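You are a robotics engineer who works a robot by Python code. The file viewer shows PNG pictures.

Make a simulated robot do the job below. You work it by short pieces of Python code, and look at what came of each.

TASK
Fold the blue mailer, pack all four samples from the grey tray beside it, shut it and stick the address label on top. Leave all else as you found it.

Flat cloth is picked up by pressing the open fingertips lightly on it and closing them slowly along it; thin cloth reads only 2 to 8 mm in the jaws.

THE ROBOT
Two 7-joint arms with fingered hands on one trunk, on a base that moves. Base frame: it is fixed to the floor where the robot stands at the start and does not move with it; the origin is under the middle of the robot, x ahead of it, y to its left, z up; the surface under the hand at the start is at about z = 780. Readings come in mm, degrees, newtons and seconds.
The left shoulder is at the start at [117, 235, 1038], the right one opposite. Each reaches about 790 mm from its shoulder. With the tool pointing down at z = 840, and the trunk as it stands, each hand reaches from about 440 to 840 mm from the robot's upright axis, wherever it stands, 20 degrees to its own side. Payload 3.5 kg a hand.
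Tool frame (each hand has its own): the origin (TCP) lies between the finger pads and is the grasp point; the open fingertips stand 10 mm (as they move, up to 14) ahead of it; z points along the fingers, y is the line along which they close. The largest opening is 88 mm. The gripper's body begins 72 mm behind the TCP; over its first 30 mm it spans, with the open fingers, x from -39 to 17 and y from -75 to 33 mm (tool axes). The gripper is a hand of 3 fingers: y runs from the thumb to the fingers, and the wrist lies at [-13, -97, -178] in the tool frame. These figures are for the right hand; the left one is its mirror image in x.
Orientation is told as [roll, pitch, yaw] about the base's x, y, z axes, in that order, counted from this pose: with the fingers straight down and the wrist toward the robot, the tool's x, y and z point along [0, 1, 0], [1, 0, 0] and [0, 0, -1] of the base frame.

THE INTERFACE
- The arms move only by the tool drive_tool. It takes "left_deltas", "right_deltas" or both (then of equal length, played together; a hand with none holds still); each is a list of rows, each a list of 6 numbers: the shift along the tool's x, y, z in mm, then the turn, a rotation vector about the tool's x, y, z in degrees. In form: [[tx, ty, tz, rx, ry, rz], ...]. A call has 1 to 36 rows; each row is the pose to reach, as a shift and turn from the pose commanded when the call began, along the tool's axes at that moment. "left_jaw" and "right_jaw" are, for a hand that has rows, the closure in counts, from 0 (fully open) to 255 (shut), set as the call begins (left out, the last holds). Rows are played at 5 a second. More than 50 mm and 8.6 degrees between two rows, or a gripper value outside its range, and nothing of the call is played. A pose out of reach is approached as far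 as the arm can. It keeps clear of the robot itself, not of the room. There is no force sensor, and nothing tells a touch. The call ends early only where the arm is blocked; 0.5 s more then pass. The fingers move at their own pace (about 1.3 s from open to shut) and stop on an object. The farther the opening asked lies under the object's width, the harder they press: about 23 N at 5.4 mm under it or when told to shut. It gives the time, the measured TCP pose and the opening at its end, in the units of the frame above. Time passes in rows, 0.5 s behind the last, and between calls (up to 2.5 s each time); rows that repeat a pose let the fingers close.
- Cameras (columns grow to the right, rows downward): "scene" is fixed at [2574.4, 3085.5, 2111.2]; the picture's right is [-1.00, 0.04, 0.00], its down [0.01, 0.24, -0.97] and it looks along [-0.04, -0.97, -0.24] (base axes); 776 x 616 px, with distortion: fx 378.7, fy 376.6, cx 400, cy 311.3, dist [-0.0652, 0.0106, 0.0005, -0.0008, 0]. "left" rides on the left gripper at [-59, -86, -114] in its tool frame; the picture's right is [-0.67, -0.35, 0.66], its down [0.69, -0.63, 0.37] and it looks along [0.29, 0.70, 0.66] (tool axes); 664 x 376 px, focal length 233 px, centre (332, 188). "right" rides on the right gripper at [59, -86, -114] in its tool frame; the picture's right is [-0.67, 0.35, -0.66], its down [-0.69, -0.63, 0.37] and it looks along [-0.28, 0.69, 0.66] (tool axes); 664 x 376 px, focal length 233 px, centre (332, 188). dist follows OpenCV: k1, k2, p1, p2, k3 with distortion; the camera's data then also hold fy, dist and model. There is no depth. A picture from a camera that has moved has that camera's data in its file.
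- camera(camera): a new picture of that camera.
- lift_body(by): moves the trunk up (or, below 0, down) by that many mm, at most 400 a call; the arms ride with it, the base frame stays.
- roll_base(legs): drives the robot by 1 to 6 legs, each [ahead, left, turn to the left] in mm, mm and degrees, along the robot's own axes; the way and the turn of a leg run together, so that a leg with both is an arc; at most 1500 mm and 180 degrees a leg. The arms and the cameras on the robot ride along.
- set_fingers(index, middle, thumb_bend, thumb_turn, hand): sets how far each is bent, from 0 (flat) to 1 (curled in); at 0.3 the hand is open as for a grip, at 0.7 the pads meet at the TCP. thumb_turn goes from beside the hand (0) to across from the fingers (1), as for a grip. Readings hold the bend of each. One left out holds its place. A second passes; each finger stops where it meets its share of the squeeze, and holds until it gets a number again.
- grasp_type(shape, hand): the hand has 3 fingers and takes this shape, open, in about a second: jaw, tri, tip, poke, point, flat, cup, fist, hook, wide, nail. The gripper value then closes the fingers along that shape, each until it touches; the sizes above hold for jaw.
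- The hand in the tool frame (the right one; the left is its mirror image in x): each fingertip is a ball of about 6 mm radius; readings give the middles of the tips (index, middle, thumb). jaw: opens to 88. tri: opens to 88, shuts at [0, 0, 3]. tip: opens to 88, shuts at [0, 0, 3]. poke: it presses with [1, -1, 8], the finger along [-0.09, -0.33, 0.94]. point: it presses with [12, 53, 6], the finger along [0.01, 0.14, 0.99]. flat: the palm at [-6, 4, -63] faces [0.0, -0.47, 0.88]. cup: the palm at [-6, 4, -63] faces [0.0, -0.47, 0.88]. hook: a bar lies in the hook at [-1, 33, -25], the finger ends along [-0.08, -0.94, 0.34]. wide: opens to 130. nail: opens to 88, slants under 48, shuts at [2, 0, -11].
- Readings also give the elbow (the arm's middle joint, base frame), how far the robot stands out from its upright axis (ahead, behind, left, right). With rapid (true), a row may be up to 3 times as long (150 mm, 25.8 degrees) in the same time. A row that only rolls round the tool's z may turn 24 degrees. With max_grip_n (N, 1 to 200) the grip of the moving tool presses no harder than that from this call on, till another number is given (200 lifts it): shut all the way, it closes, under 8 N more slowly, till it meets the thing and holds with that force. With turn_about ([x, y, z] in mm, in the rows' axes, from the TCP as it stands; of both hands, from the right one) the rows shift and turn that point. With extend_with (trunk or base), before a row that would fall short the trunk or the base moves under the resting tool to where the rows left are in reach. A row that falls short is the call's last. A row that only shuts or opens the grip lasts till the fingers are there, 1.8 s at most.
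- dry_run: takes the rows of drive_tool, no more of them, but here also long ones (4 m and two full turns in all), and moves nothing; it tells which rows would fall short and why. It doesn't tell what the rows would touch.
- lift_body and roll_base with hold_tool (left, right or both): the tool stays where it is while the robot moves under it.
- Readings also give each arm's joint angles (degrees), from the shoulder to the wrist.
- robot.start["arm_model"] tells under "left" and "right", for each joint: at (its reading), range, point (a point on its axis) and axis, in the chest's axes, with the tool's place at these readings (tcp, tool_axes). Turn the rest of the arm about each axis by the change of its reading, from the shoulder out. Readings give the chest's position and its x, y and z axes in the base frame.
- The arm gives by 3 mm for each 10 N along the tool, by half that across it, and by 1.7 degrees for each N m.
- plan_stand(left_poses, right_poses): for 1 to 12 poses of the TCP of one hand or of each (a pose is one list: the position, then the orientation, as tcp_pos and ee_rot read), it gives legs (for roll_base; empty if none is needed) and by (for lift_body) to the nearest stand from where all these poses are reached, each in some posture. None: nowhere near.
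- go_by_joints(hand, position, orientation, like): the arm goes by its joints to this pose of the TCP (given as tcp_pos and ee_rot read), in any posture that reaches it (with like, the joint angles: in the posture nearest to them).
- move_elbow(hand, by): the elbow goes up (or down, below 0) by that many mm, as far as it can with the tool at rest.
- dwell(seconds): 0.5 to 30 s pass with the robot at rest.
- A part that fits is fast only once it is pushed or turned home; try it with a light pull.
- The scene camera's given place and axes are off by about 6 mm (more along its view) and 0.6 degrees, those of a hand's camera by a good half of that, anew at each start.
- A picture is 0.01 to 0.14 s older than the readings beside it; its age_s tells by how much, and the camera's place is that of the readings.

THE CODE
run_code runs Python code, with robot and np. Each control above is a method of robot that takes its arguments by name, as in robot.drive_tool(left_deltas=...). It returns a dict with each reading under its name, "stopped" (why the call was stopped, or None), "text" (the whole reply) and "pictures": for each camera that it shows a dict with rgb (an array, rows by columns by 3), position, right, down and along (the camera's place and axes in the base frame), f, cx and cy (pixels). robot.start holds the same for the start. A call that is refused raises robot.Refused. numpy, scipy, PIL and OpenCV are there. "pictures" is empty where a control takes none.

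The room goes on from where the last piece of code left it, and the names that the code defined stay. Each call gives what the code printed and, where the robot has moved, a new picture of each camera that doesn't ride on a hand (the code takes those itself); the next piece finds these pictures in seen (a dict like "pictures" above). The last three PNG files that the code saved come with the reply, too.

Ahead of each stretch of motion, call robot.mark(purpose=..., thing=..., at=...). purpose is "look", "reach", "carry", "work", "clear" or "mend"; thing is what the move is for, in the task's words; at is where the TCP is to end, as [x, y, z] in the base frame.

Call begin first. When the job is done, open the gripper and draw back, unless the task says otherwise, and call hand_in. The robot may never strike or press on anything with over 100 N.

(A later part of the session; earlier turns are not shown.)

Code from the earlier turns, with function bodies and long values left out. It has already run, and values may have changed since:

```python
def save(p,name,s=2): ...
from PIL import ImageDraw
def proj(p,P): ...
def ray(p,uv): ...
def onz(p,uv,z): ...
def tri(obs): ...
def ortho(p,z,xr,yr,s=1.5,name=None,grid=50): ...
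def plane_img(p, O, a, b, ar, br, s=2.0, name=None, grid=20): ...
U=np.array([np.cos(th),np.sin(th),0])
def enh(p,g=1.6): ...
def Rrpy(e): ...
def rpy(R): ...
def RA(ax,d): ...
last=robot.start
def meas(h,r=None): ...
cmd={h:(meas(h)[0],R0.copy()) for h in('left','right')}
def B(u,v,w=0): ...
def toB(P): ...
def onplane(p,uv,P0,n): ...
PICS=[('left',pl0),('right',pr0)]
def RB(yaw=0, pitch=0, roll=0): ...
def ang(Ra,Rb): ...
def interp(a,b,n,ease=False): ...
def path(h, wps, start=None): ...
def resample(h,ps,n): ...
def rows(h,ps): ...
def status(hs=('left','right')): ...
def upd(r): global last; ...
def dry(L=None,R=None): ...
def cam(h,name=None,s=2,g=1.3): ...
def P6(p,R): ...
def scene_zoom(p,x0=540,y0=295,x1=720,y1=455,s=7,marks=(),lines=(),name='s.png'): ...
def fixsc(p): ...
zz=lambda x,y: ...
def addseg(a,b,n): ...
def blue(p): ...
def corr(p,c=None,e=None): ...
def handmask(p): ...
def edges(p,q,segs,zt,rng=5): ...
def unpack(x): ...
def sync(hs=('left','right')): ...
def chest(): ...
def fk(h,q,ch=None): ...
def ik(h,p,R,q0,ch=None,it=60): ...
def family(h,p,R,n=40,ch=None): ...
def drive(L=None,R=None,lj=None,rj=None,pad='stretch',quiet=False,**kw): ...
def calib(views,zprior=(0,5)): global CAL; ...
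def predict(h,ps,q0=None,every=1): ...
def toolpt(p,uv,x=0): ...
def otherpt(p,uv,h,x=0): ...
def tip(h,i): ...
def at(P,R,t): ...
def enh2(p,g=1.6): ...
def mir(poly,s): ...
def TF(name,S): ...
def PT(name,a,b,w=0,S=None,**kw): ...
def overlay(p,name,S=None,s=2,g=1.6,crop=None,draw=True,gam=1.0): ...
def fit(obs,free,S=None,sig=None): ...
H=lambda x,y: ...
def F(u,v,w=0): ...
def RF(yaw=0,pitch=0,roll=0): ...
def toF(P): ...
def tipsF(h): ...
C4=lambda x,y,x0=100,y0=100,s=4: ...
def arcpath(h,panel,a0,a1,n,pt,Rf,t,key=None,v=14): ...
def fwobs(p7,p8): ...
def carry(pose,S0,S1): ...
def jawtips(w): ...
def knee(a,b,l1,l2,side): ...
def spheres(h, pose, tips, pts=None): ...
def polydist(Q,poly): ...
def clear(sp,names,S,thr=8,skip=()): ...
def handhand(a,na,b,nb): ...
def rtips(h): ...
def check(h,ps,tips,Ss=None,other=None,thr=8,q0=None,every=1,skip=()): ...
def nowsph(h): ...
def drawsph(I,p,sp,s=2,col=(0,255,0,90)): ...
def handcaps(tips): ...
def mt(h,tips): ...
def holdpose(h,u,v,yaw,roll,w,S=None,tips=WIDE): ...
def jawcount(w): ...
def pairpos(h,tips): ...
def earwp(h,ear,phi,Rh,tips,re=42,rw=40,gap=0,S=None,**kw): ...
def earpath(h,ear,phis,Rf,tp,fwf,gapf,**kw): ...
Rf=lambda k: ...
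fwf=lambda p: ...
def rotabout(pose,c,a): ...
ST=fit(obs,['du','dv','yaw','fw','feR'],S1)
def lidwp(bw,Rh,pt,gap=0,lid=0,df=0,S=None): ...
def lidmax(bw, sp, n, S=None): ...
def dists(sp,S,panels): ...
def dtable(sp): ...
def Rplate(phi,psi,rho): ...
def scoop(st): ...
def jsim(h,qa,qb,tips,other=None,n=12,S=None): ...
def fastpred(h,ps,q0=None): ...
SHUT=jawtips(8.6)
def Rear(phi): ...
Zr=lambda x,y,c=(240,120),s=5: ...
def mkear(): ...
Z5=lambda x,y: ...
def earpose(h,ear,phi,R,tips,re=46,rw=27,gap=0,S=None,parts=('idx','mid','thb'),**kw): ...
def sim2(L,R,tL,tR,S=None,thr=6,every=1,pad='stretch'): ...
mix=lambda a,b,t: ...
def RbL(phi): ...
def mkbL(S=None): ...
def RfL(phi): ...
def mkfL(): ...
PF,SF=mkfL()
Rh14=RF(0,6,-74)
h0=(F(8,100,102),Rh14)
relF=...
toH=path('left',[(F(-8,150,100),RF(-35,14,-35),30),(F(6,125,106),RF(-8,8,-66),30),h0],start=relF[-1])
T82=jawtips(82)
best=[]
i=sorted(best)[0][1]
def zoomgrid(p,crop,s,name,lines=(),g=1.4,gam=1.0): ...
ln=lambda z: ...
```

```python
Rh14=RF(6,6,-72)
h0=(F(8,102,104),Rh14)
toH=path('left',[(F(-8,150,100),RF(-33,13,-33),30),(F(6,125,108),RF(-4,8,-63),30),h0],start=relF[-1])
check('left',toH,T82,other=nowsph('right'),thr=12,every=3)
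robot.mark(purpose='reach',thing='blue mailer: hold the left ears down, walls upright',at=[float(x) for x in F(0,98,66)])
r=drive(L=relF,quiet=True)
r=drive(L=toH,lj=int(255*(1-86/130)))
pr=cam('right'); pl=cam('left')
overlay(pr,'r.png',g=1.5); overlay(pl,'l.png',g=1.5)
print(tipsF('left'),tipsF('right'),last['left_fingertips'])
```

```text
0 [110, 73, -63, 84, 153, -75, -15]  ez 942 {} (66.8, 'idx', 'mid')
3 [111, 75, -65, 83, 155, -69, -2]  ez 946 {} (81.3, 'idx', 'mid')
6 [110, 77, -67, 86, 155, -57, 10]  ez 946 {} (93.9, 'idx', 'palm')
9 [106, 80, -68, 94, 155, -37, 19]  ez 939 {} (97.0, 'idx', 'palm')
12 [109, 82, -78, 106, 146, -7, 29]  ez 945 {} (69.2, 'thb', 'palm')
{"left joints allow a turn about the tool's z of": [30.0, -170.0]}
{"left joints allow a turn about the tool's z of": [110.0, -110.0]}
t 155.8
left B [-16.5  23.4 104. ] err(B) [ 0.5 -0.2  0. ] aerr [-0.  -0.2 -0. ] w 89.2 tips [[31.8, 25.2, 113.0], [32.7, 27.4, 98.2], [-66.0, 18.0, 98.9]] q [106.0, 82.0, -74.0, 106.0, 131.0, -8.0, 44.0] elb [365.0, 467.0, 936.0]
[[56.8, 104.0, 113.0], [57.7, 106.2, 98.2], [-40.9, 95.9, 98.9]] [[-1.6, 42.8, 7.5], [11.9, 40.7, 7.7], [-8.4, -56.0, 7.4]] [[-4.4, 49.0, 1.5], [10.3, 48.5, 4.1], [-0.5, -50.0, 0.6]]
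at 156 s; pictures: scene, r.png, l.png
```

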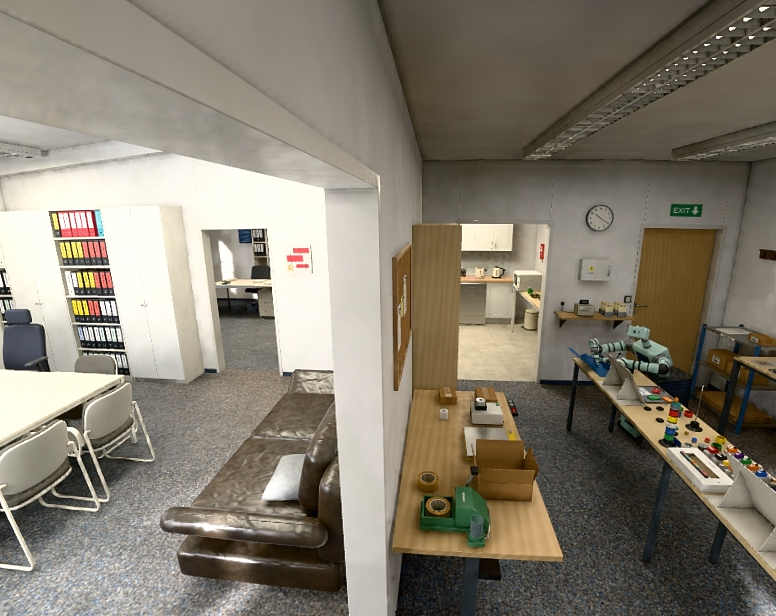

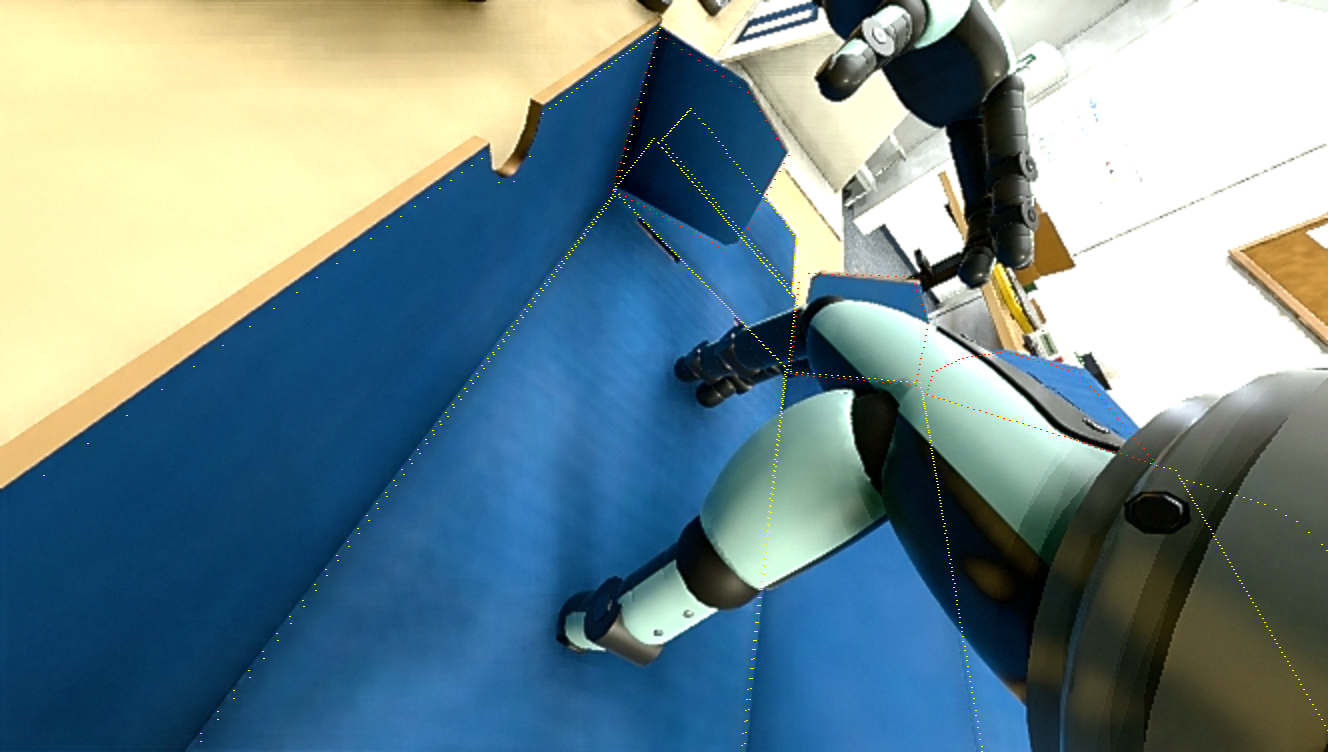

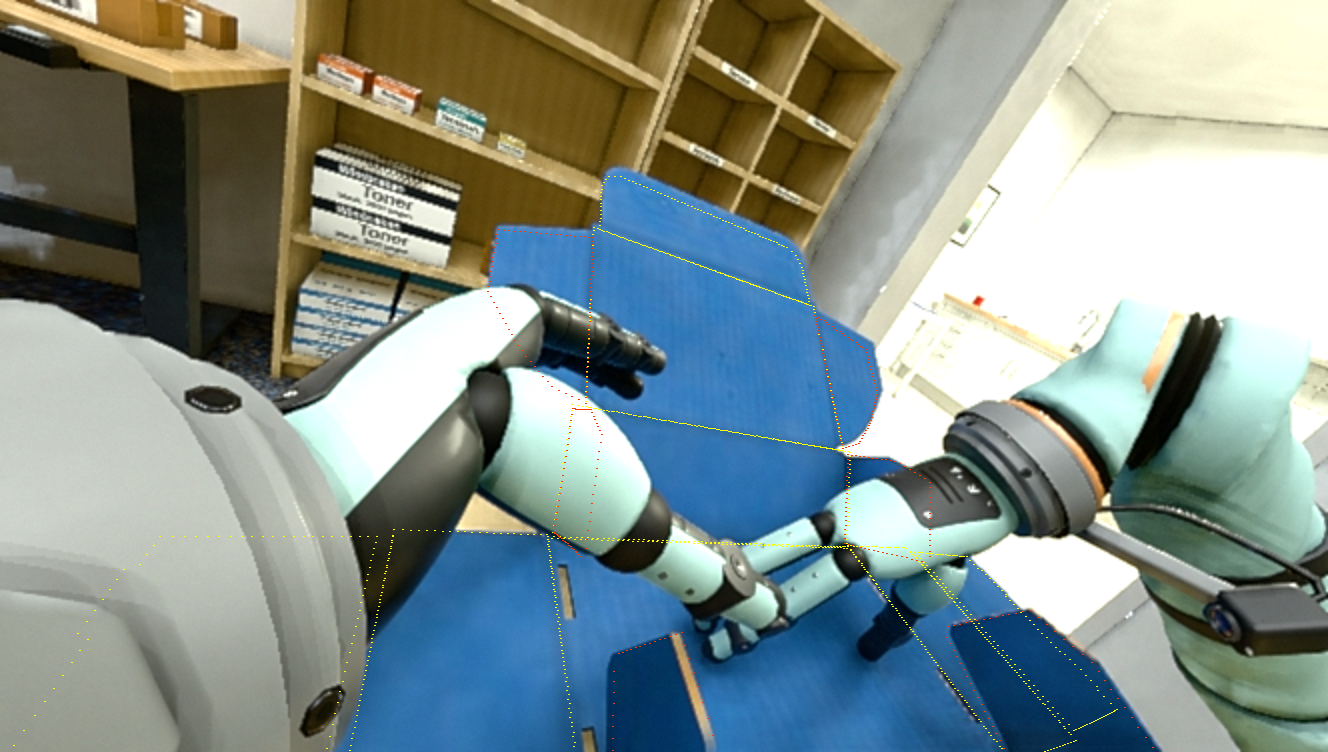

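```python
ST.update(fw=65.)
def shaft(h,tips,name,z=-10):
    caps=[c for c in handcaps(tips) if c[0]==name]; a,b=caps[-1][1],caps[-1][2]
    t=(z-a[2])/(b[2]-a[2]); P=a+(b-a)*t
    return P*np.array([-1,1,1]) if h=='left' else P
def edgept(ear,al,S):
    su=-1 if ear[0]=='f' else 1; sv=1 if ear[-1]=='L' else -1
    up=64.3-(al-38.8)*(12.8/23.2); n=np.array([0.876,0.483])*7.5
    return PT(ear,su*(66+up+n[0]),sv*(109+al+n[1]),-1,S=S)
def h14(tf,tb,af,ab,pitch,yaw=6,roll=-72):
    S=dict(ST,fw=tf,bw=tb); R=RF(yaw,pitch,roll); A=edgept('feL',af,S); Bk=edgept('beL',ab,S)
    D=np.linalg.norm(Bk-A); best=None
    for w in np.arange(0,90,1.):
        tp=jawtips(w); a=R@shaft('left',tp,'thb'); b=R@shaft('left',tp,'mid'); e=abs((b-a)@U-(Bk-A)@U)
        if best is None or e<best[0]: best=(e,w,a,b)
    e,w,a,b=best; p=(A+Bk)/2-(a+b)/2
    print((tf,tb),'open',w,'tcp',toF(p),'mismatch at finger',(toF(p+b)-toF(Bk)).round(1),'A',toF(A),'B',toF(Bk))
    return (p,R),w,S
HS=[h14(65,51,49,55,8),h14(71,62,49,54,8),h14(78,73,48,53,9),h14(85,83,47,52,10),h14(92.5,92.5,46,51,12)]
for w_,o,S in HS: check('left',[w_],jawtips(o),S,other=nowsph('right'),thr=6)
```

```text
(65, 51) open 89.0 tcp [ 7.8 98.4 83.2] mismatch at finger [-3.6  1.9  0.4] A [-46.1 104.4  80.3] B [ 59.6 114.1  83.9]
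(71, 62) open 62.0 tcp [ 5.  98.4 80.7] mismatch at finger [-0.1  1.1 -0.6] A [-37.7 104.4  77.8] B [ 44.7 114.   81.1]
(78, 73) open 30.0 tcp [ 2.6 98.5 76.2] mismatch at finger [-0.1  0.  -1. ] A [-29.4 104.5  74. ] B [ 30.5 113.9  75.8]
(85, 83) open 5.0 tcp [ 1.5 98.6 70.6] mismatch at finger [-0.2 -0.9 -1.1] A [-21.5 104.6  69.5] B [ 18.8 113.8  68.9]
(92.5, 92.5) open 0.0 tcp [ 0.6 98.6 63.7] mismatch at finger [ 6.6 -1.1  0.4] A [-13.7 104.7  63.7] B [  8.8 113.8  60.7]
0 [100, 80, -69, 106, 129, -6, 39]  ez 917 {'thb-feL': 0.9, 'mid-beL': -1.1} (62.3, 'thb', 'idx')
0 [99, 80, -70, 107, 129, -5, 39]  ez 917 {'thb-feL': 1.5, 'mid-beL': -1.2} (58.4, 'thb', 'idx')
0 [97, 80, -68, 107, 129, -4, 37]  ez 912 {'thb-feL': 0.1, 'mid-beL': -1.2} (54.5, 'mid', 'mid')
0 [95, 80, -66, 108, 128, -4, 35]  ez 905 {'thb-feL': 0.1, 'mid-beL': -0.9} (49.5, 'mid', 'mid')
0 [90, 79, -62, 108, 127, -3, 33]  ez 891 {'thb-feL': -4.3, 'mid-beL': -2.5} (47.2, 'mid', 'mid')
at 156 s; pictures: none, as the robot has not moved
```

```python
wc=lambda w:int(round(255*(1-w/130.)))
dz=lambda p,d:(p[0]+np.array([0,0,d]),p[1])
robot.mark(purpose='work',thing='blue mailer: draw both walls upright by the left ears',at=[float(x) for x in HS[-1][0][0]])
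a=HS[0][0]; a=(a[0]+F(1,0,0)-F(0,0,0),a[1])
r=drive(L=path('left',[(*dz(a,6),14),(*dz(a,-1.5),4)]),quiet=True)
r=drive(L=path('left',[(*dz(HS[1][0],-2),3)]),lj=wc(HS[1][1]))
pr=cam('right'); pl=cam('left')
overlay(pr,'r.png',S=HS[1][2],g=1.5); overlay(pl,'l.png',S=HS[1][2],g=1.5)
print(tipsF('left'))
```

```text
{"left joints allow a turn about the tool's z of": [110.0, -110.0]}
{"left joints allow a turn about the tool's z of": [110.0, -110.0]}
t 158.6
left B [-20.   20.9  78.6] err(B) [ 0.1  0.8 -0.1] aerr [ 0.2 -0.4 -0. ] w 64.9 tips [[17.9, 19.6, 88.2], [20.3, 24.3, 75.5], [-57.9, 14.3, 71.5]] q [100.0, 81.0, -70.0, 108.0, 128.0, -5.0, 39.0] elb [369.0, 466.0, 921.0]
[[43.0, 98.3, 88.2], [45.4, 103.0, 75.5], [-32.8, 92.2, 71.5]]
at 159 s; pictures: scene, r.png, l.png
```

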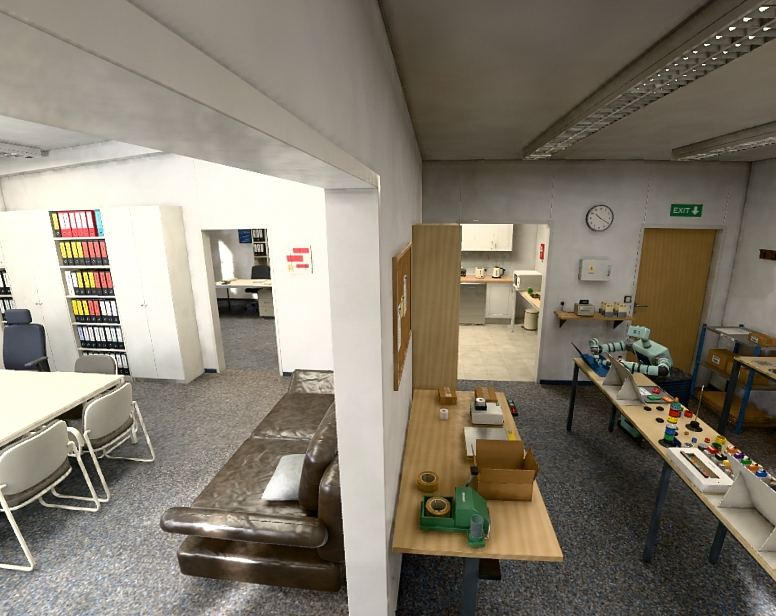

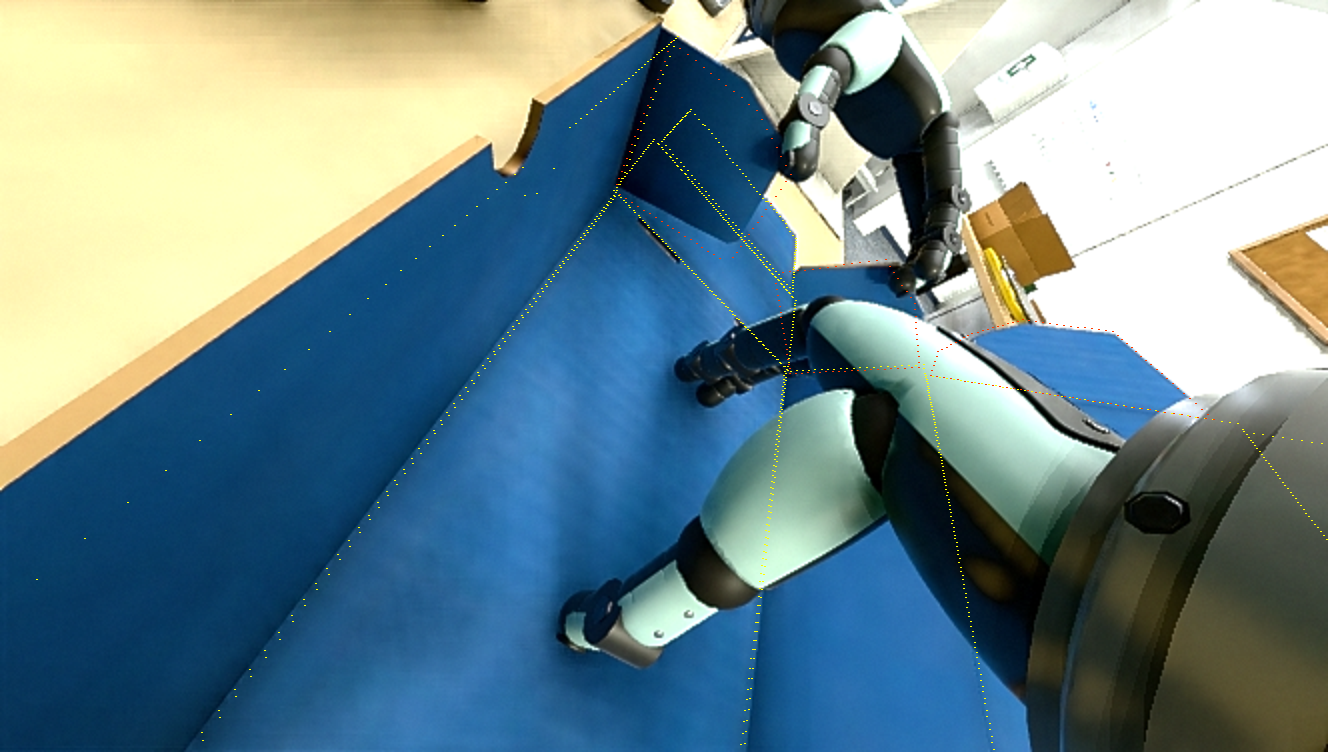

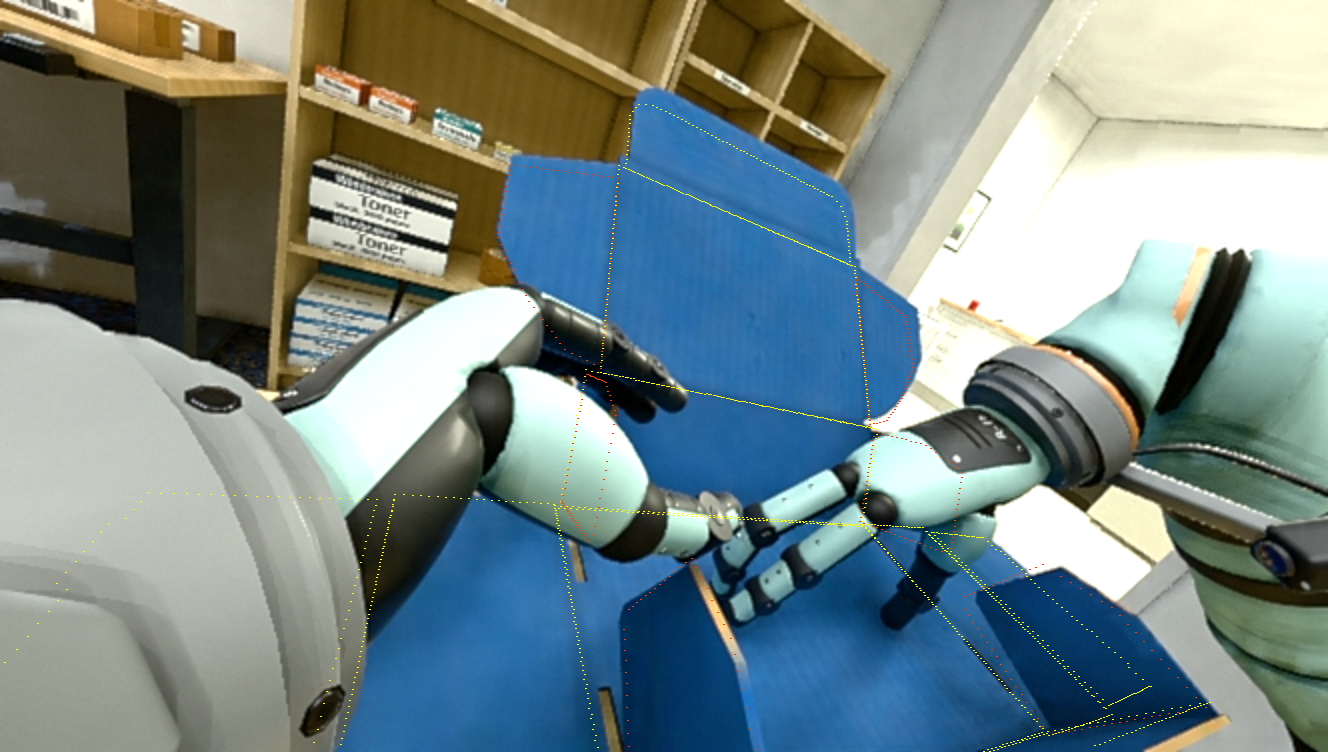

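```python
Sx=dict(ST,fw=65,bw=62)
def drawhand(p,name,S,crop,s,hs=('left',),g=1.6,gam=0.8):
    I=overlay(p,None,S=S,g=g,crop=crop,s=s,gam=gam); D=ImageDraw.Draw(I); q=corr(p)
    for h in hs:
        P,R=meas(h); M=np.array([-1,1,1.]) if h=='left' else np.ones(3)
        for n,a,b,r_ in handcaps(rtips(h)):
            if n in('idx','mid','thb'):
                uv,z=proj(q,np.array([P+R@(a*M),P+R@(b*M)])); uv=(uv-[crop[0]-.5,crop[1]-.5])*s
                D.line([tuple(x) for x in uv],fill=(0,255,0)); rr=r_*q['f']/z[1]*s; D.ellipse([uv[1][0]-rr,uv[1][1]-rr,uv[1][0]+rr,uv[1][1]+rr],outline=(0,255,0))
    I.save(name)
drawhand(pr,'a.png',Sx,(340,10,500,160),6)
drawhand(pl,'b.png',Sx,(280,160,420,340),6)
sp,n=nowsph('left'); d=dists(sp,Sx,['feL','beL'])
print({k:{m:round(float(d[k][n==m].min()),1) for m in('thb','mid','idx')} for k in d},last['left_fingertips'],last['left_bend'])
```

```text
{'feL': {'thb': -3.0, 'mid': 64.0, 'idx': 67.4}, 'beL': {'thb': 56.0, 'mid': -2.6, 'idx': 11.8}} [[-5.3, 38.6, 3.4], [8.4, 39.6, 3.2], [0.4, -39.0, 3.3]] [0.4, 0.4, 0.41, 0.98]
at 159 s; pictures: a.png, b.png
```

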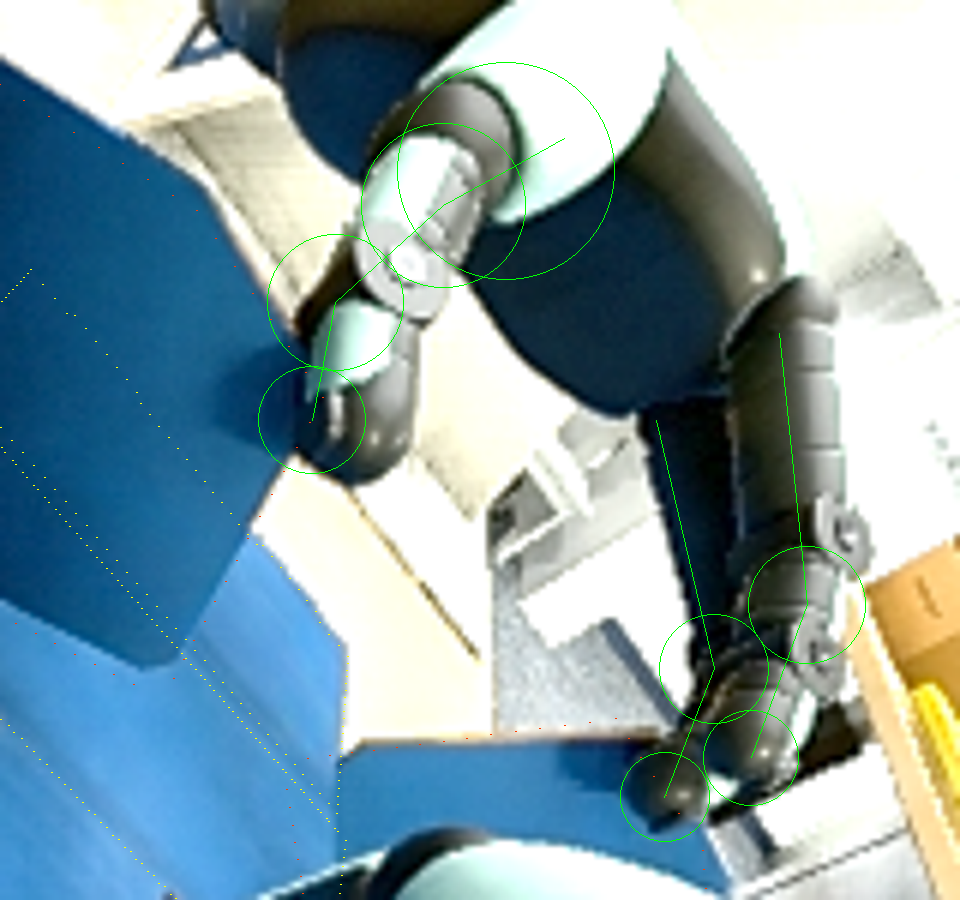

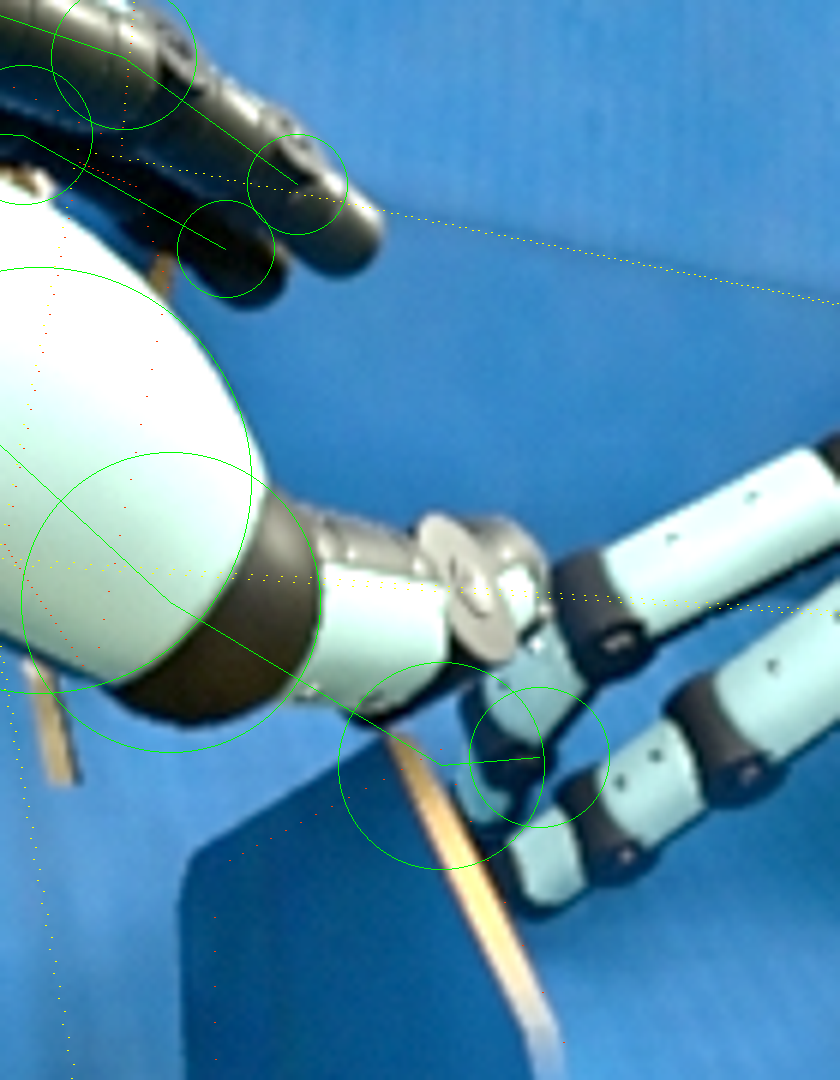

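```python
def cam(h,name=None,s=2,g=1.3):
    r=robot.camera(camera=h); upd({k:v for k,v in r.items() if k not in('pictures','stopped')})
    p=r['pictures'][h]; p['tcp']=meas(h); p['hand']=h; p['t']=last['clock']; PICS.append((h,p))
    if name: save(enh(p,g),name,s)
    return p
r=robot.camera(camera='left'); print(r['text'][:1500]); print(r.keys())
pr=cam('right'); pl=cam('left'); status()
drawhand(pr,'a.png',Sx,(340,10,500,160),6)
drawhand(pl,'b.png',Sx,(280,160,420,340),6)
```

```text
taken
dict_keys(['stopped', 'text', 'taken', 'pictures'])
left B [-20.   20.9  78.6] err(B) [ 0.1  0.8 -0.1] aerr [ 0.2 -0.4 -0. ] w 64.9 tips [[17.9, 19.6, 88.2], [20.3, 24.3, 75.5], [-57.9, 14.3, 71.5]] q [100.0, 81.0, -70.0, 108.0, 128.0, -5.0, 39.0] elb [369.0, 466.0, 921.0]
right B [-28.7 -86.1   8.1] err(B) [-0.9 -0.1  8. ] aerr [ 0.7 -0.6 -0. ] w 77.8 tips [[-27.2, -35.7, 7.1], [-13.8, -37.9, 7.4], [-35.3, -134.6, 5.7]] q [96.0, 38.0, -32.0, 86.0, 111.0, -102.0, 15.0] elb [460.0, -305.0, 827.0]
at 161 s; pictures: a.png, b.png
```

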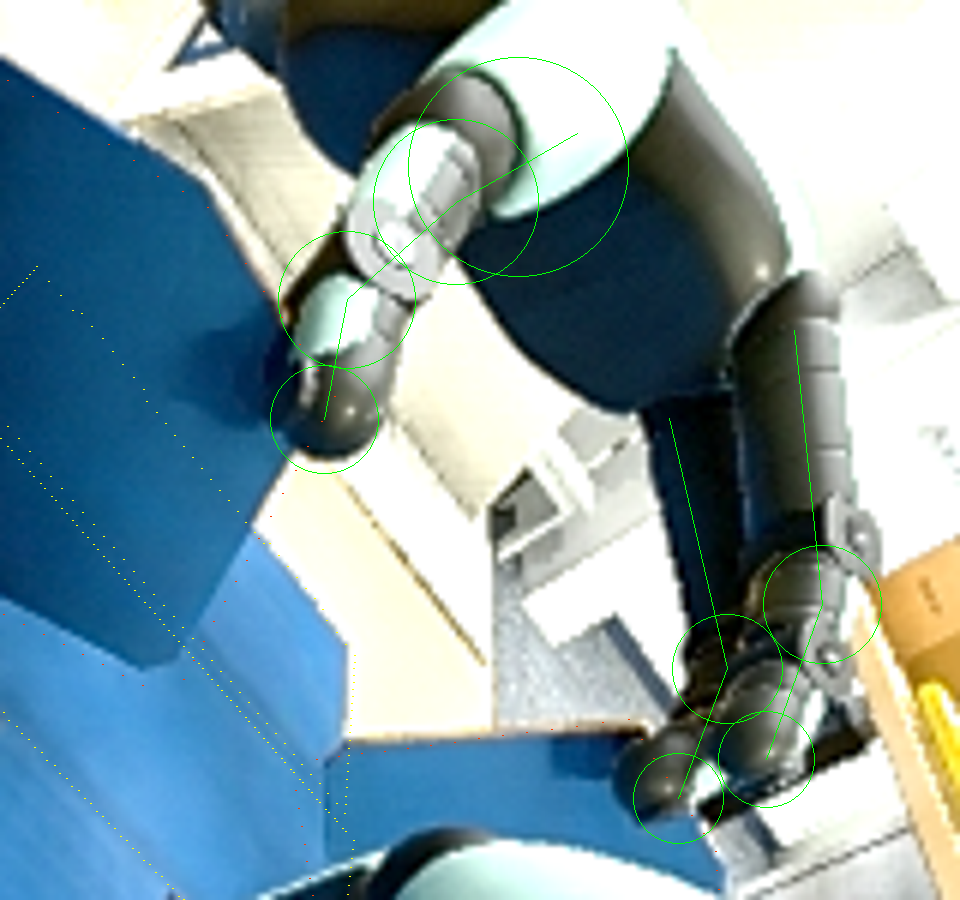

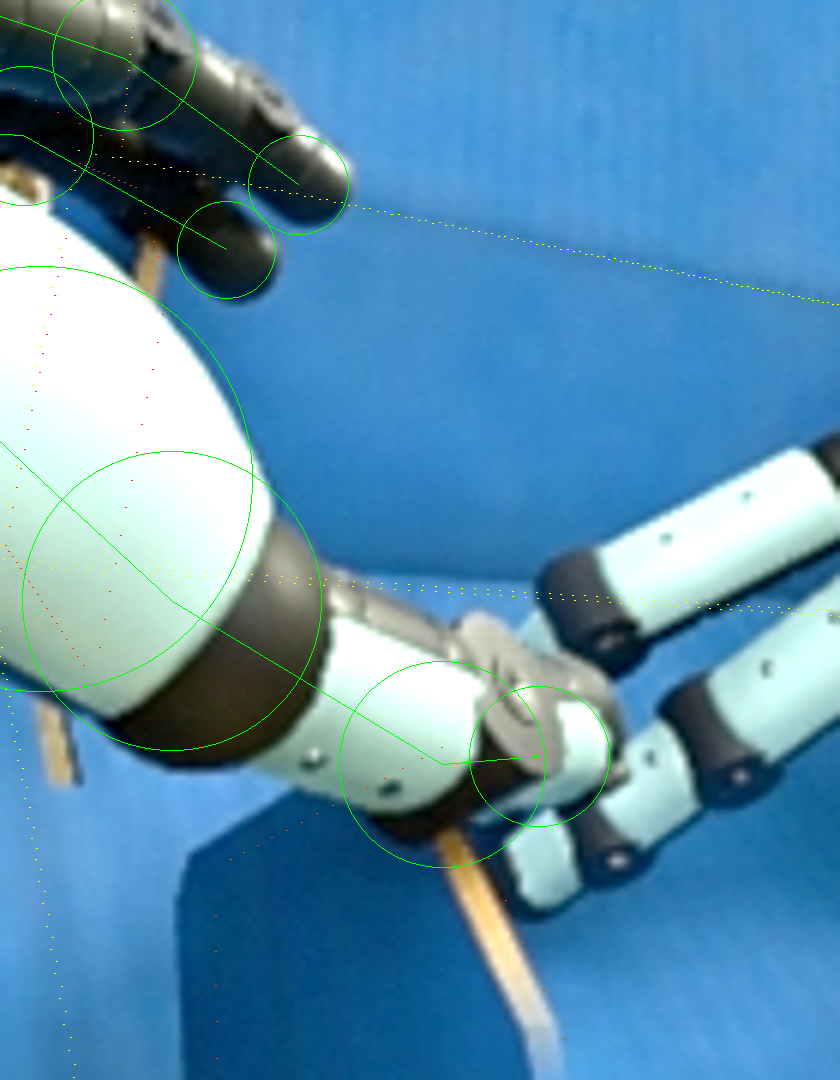

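```python
c=toF(cmd['left'][0]); print(c)
wp=[(F(c[0]-11,c[1],c[2]-1.3),RF(6,4,-72),4),(F(c[0]-11,c[1],c[2]-4.6),RF(6,7.5,-72),2)]
r=drive(L=path('left',wp))
pr=cam('right'); pl=cam('left')
Sx=dict(ST,fw=66,bw=70)
drawhand(pr,'a.png',Sx,(250,0,540,200),4)
drawhand(pl,'b.png',Sx,(250,130,470,370),4)
print(tipsF('left'))
```

```text
[ 5.  98.4 78.7]
{"left joints allow a turn about the tool's z of": [0.0, 0.0]}
t 164.7
left B [-31.2  22.3  75.9] err(B) [-0.1  2.1  1.8] aerr [-0.1 -0.2  0.1] w 59.0 tips [[5.3, 20.4, 85.3], [6.0, 25.8, 70.7], [-66.7, 14.9, 72.5]] q [100.0, 82.0, -72.0, 110.0, 128.0, -3.0, 40.0] elb [361.0, 473.0, 924.0]
[[30.4, 99.0, 85.3], [31.0, 104.3, 70.7], [-41.6, 92.7, 72.5]]
at 165 s; pictures: scene, a.png, b.png
```

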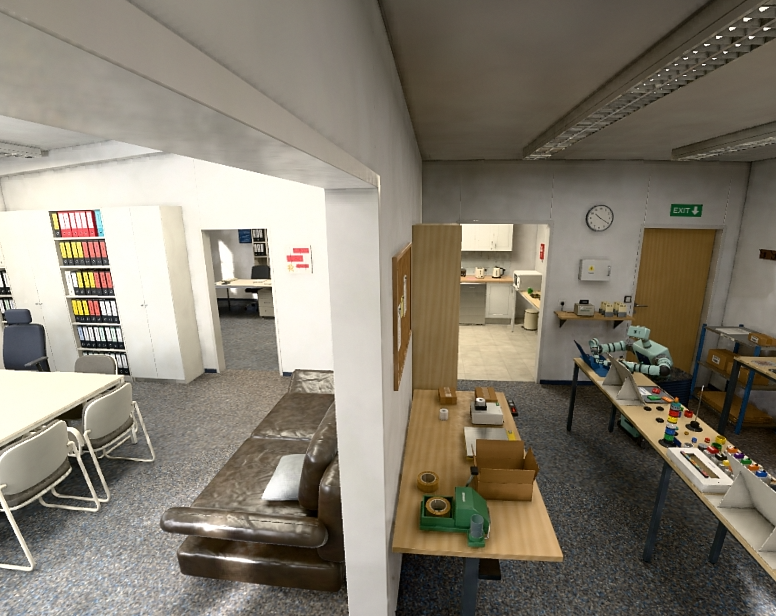

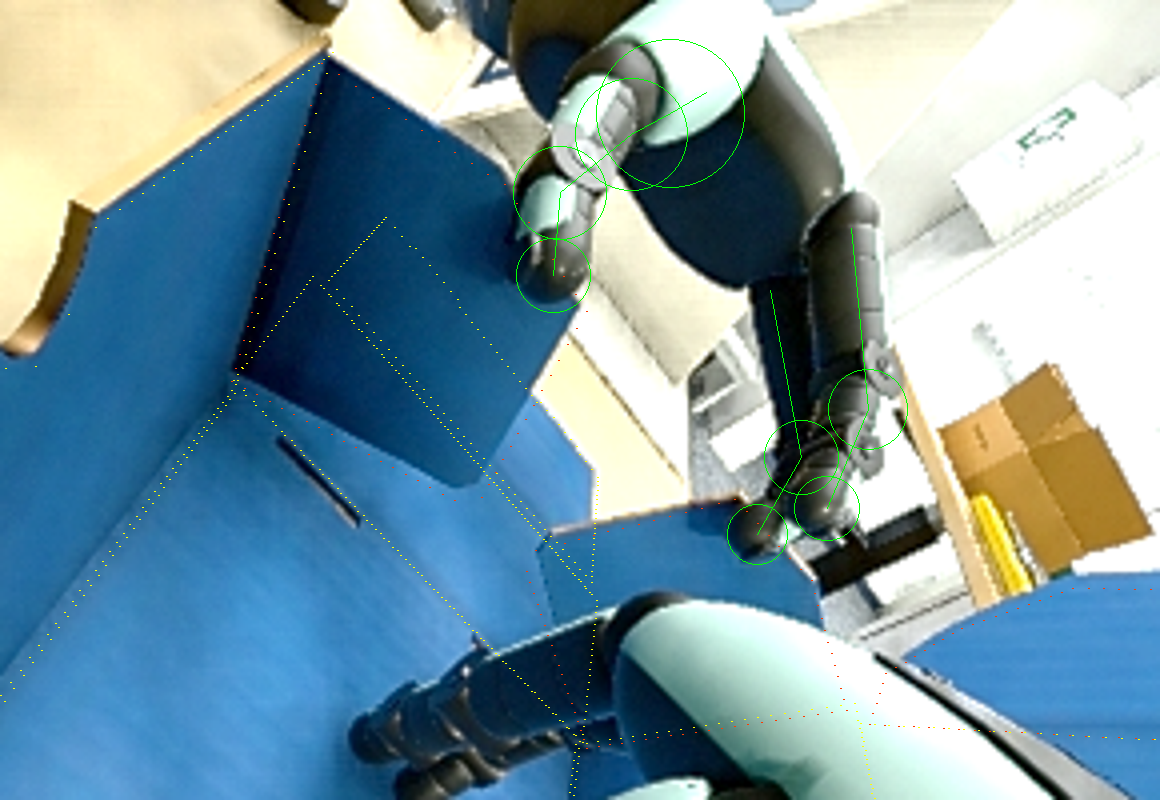

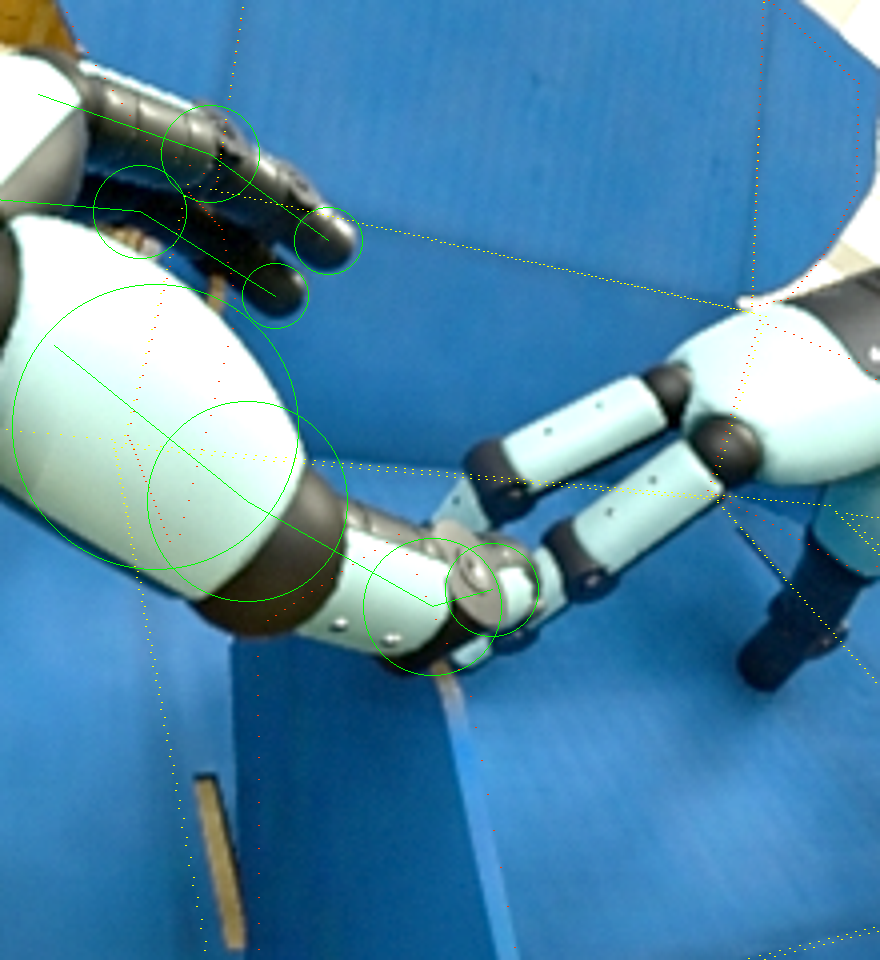

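```python
c=toF(cmd['left'][0]); print(c)
wp=[(F(c[0]+1.5,c[1],c[2]-3.5),RF(6,8.5,-72),4),(F(c[0]+2.5,c[1],c[2]-5.5),RF(6,9,-72),4)]
r=drive(L=path('left',wp),lj=wc(38),max_grip_n=7)
pr=cam('right'); pl=cam('left')
Sx=dict(ST,fw=76,bw=77)
drawhand(pr,'a.png',Sx,(250,0,540,200),4)
drawhand(pl,'b.png',Sx,(250,130,470,370),4)
print(tipsF('left'))
```

```text
[-6.  98.4 74.1]
{"left joints allow a turn about the tool's z of": [0.0, 0.0]}
t 167.9
left B [-28.5  21.7  71.1] err(B) [0.1 1.6 2.5] aerr [ 0.2 -0.2  0.1] w 38.9 tips [[-4.0, 19.7, 78.8], [-2.3, 23.8, 67.3], [-51.4, 16.0, 69.5]] q [98.0, 82.0, -70.0, 110.0, 126.0, -2.0, 38.0] elb [360.0, 473.0, 919.0]
[[21.1, 98.2, 78.8], [22.7, 102.3, 67.3], [-26.3, 94.0, 69.5]]
at 168 s; pictures: scene, a.png, b.png
```

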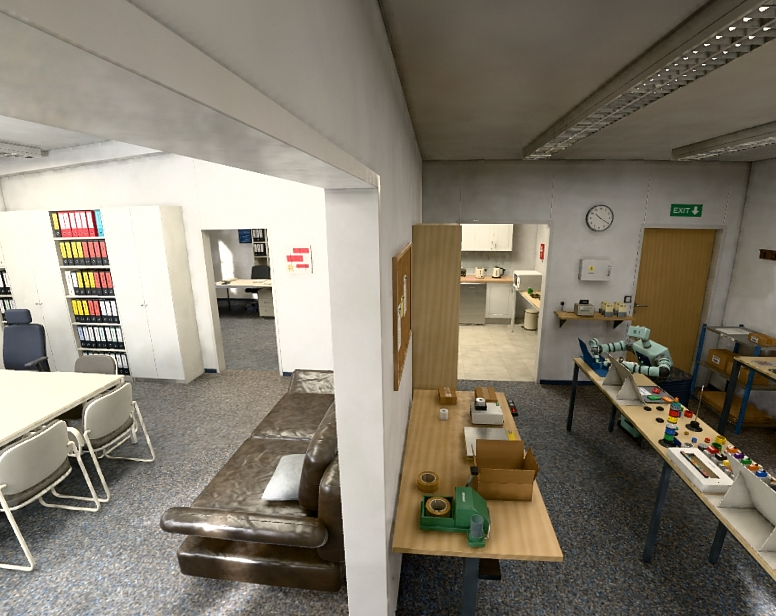

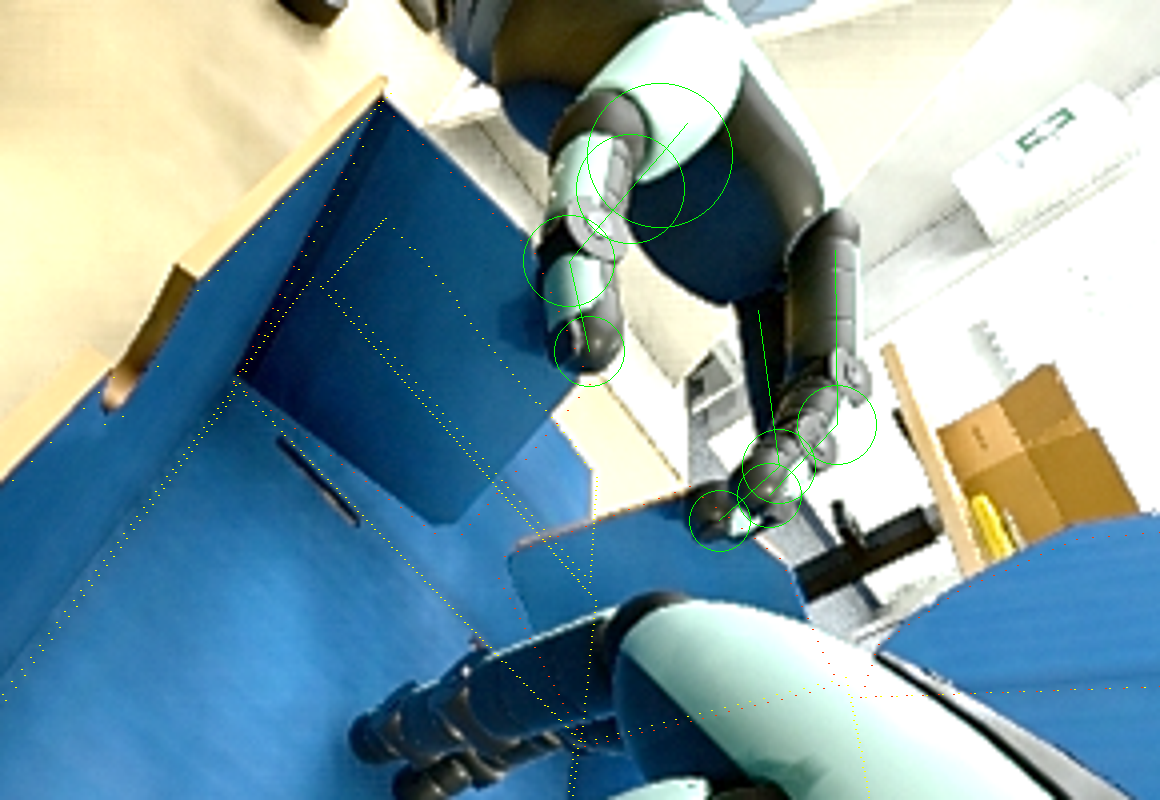

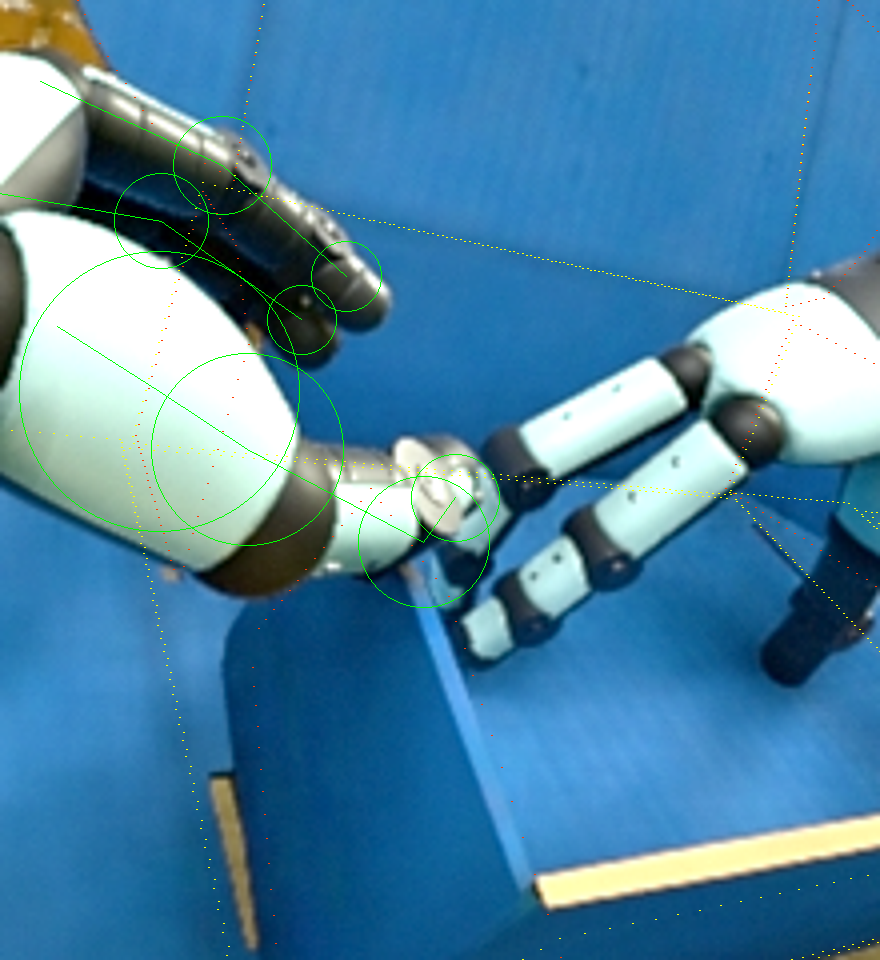

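```python
c=toF(cmd['left'][0]); print(c)
wp=[(F(c[0]+1,c[1],c[2]-4),RF(6,9.5,-72),4),(F(c[0]+1.5,c[1],c[2]-7.5),RF(6,10,-72),4),(F(c[0]+2,c[1],c[2]-10),RF(6,10,-72),4),(F(c[0]+2,c[1],c[2]-11.5),RF(6,10,-72),4)]
r=drive(L=path('left',wp),lj=wc(6))
pr=cam('right'); pl=cam('left')
Sx=dict(ST,fw=89,bw=89)
drawhand(pr,'a.png',Sx,(250,0,540,200),4)
drawhand(pl,'b.png',Sx,(250,130,470,370),4)
overlay(pl,'l.png',S=Sx,g=1.5)
print(tipsF('left'))
```

```text
[-3.5 98.4 68.6]
{"left joints allow a turn about the tool's z of": [0.0, 0.0]}
t 171.8
left B [-28.4  21.1  60.7] err(B) [-1.8  0.9  3.6] aerr [ 0.2 -0.2  0.1] w 9.9 tips [[-23.1, 17.9, 65.4], [-26.3, 24.6, 53.9], [-34.0, 20.3, 62.1]] q [94.0, 80.0, -67.0, 109.0, 125.0, -2.0, 36.0] elb [362.0, 472.0, 905.0]
[[2.0, 96.2, 65.4], [-1.3, 102.8, 53.9], [-8.9, 98.4, 62.1]]
at 172 s; pictures: scene, a.png, b.png, l.png
```

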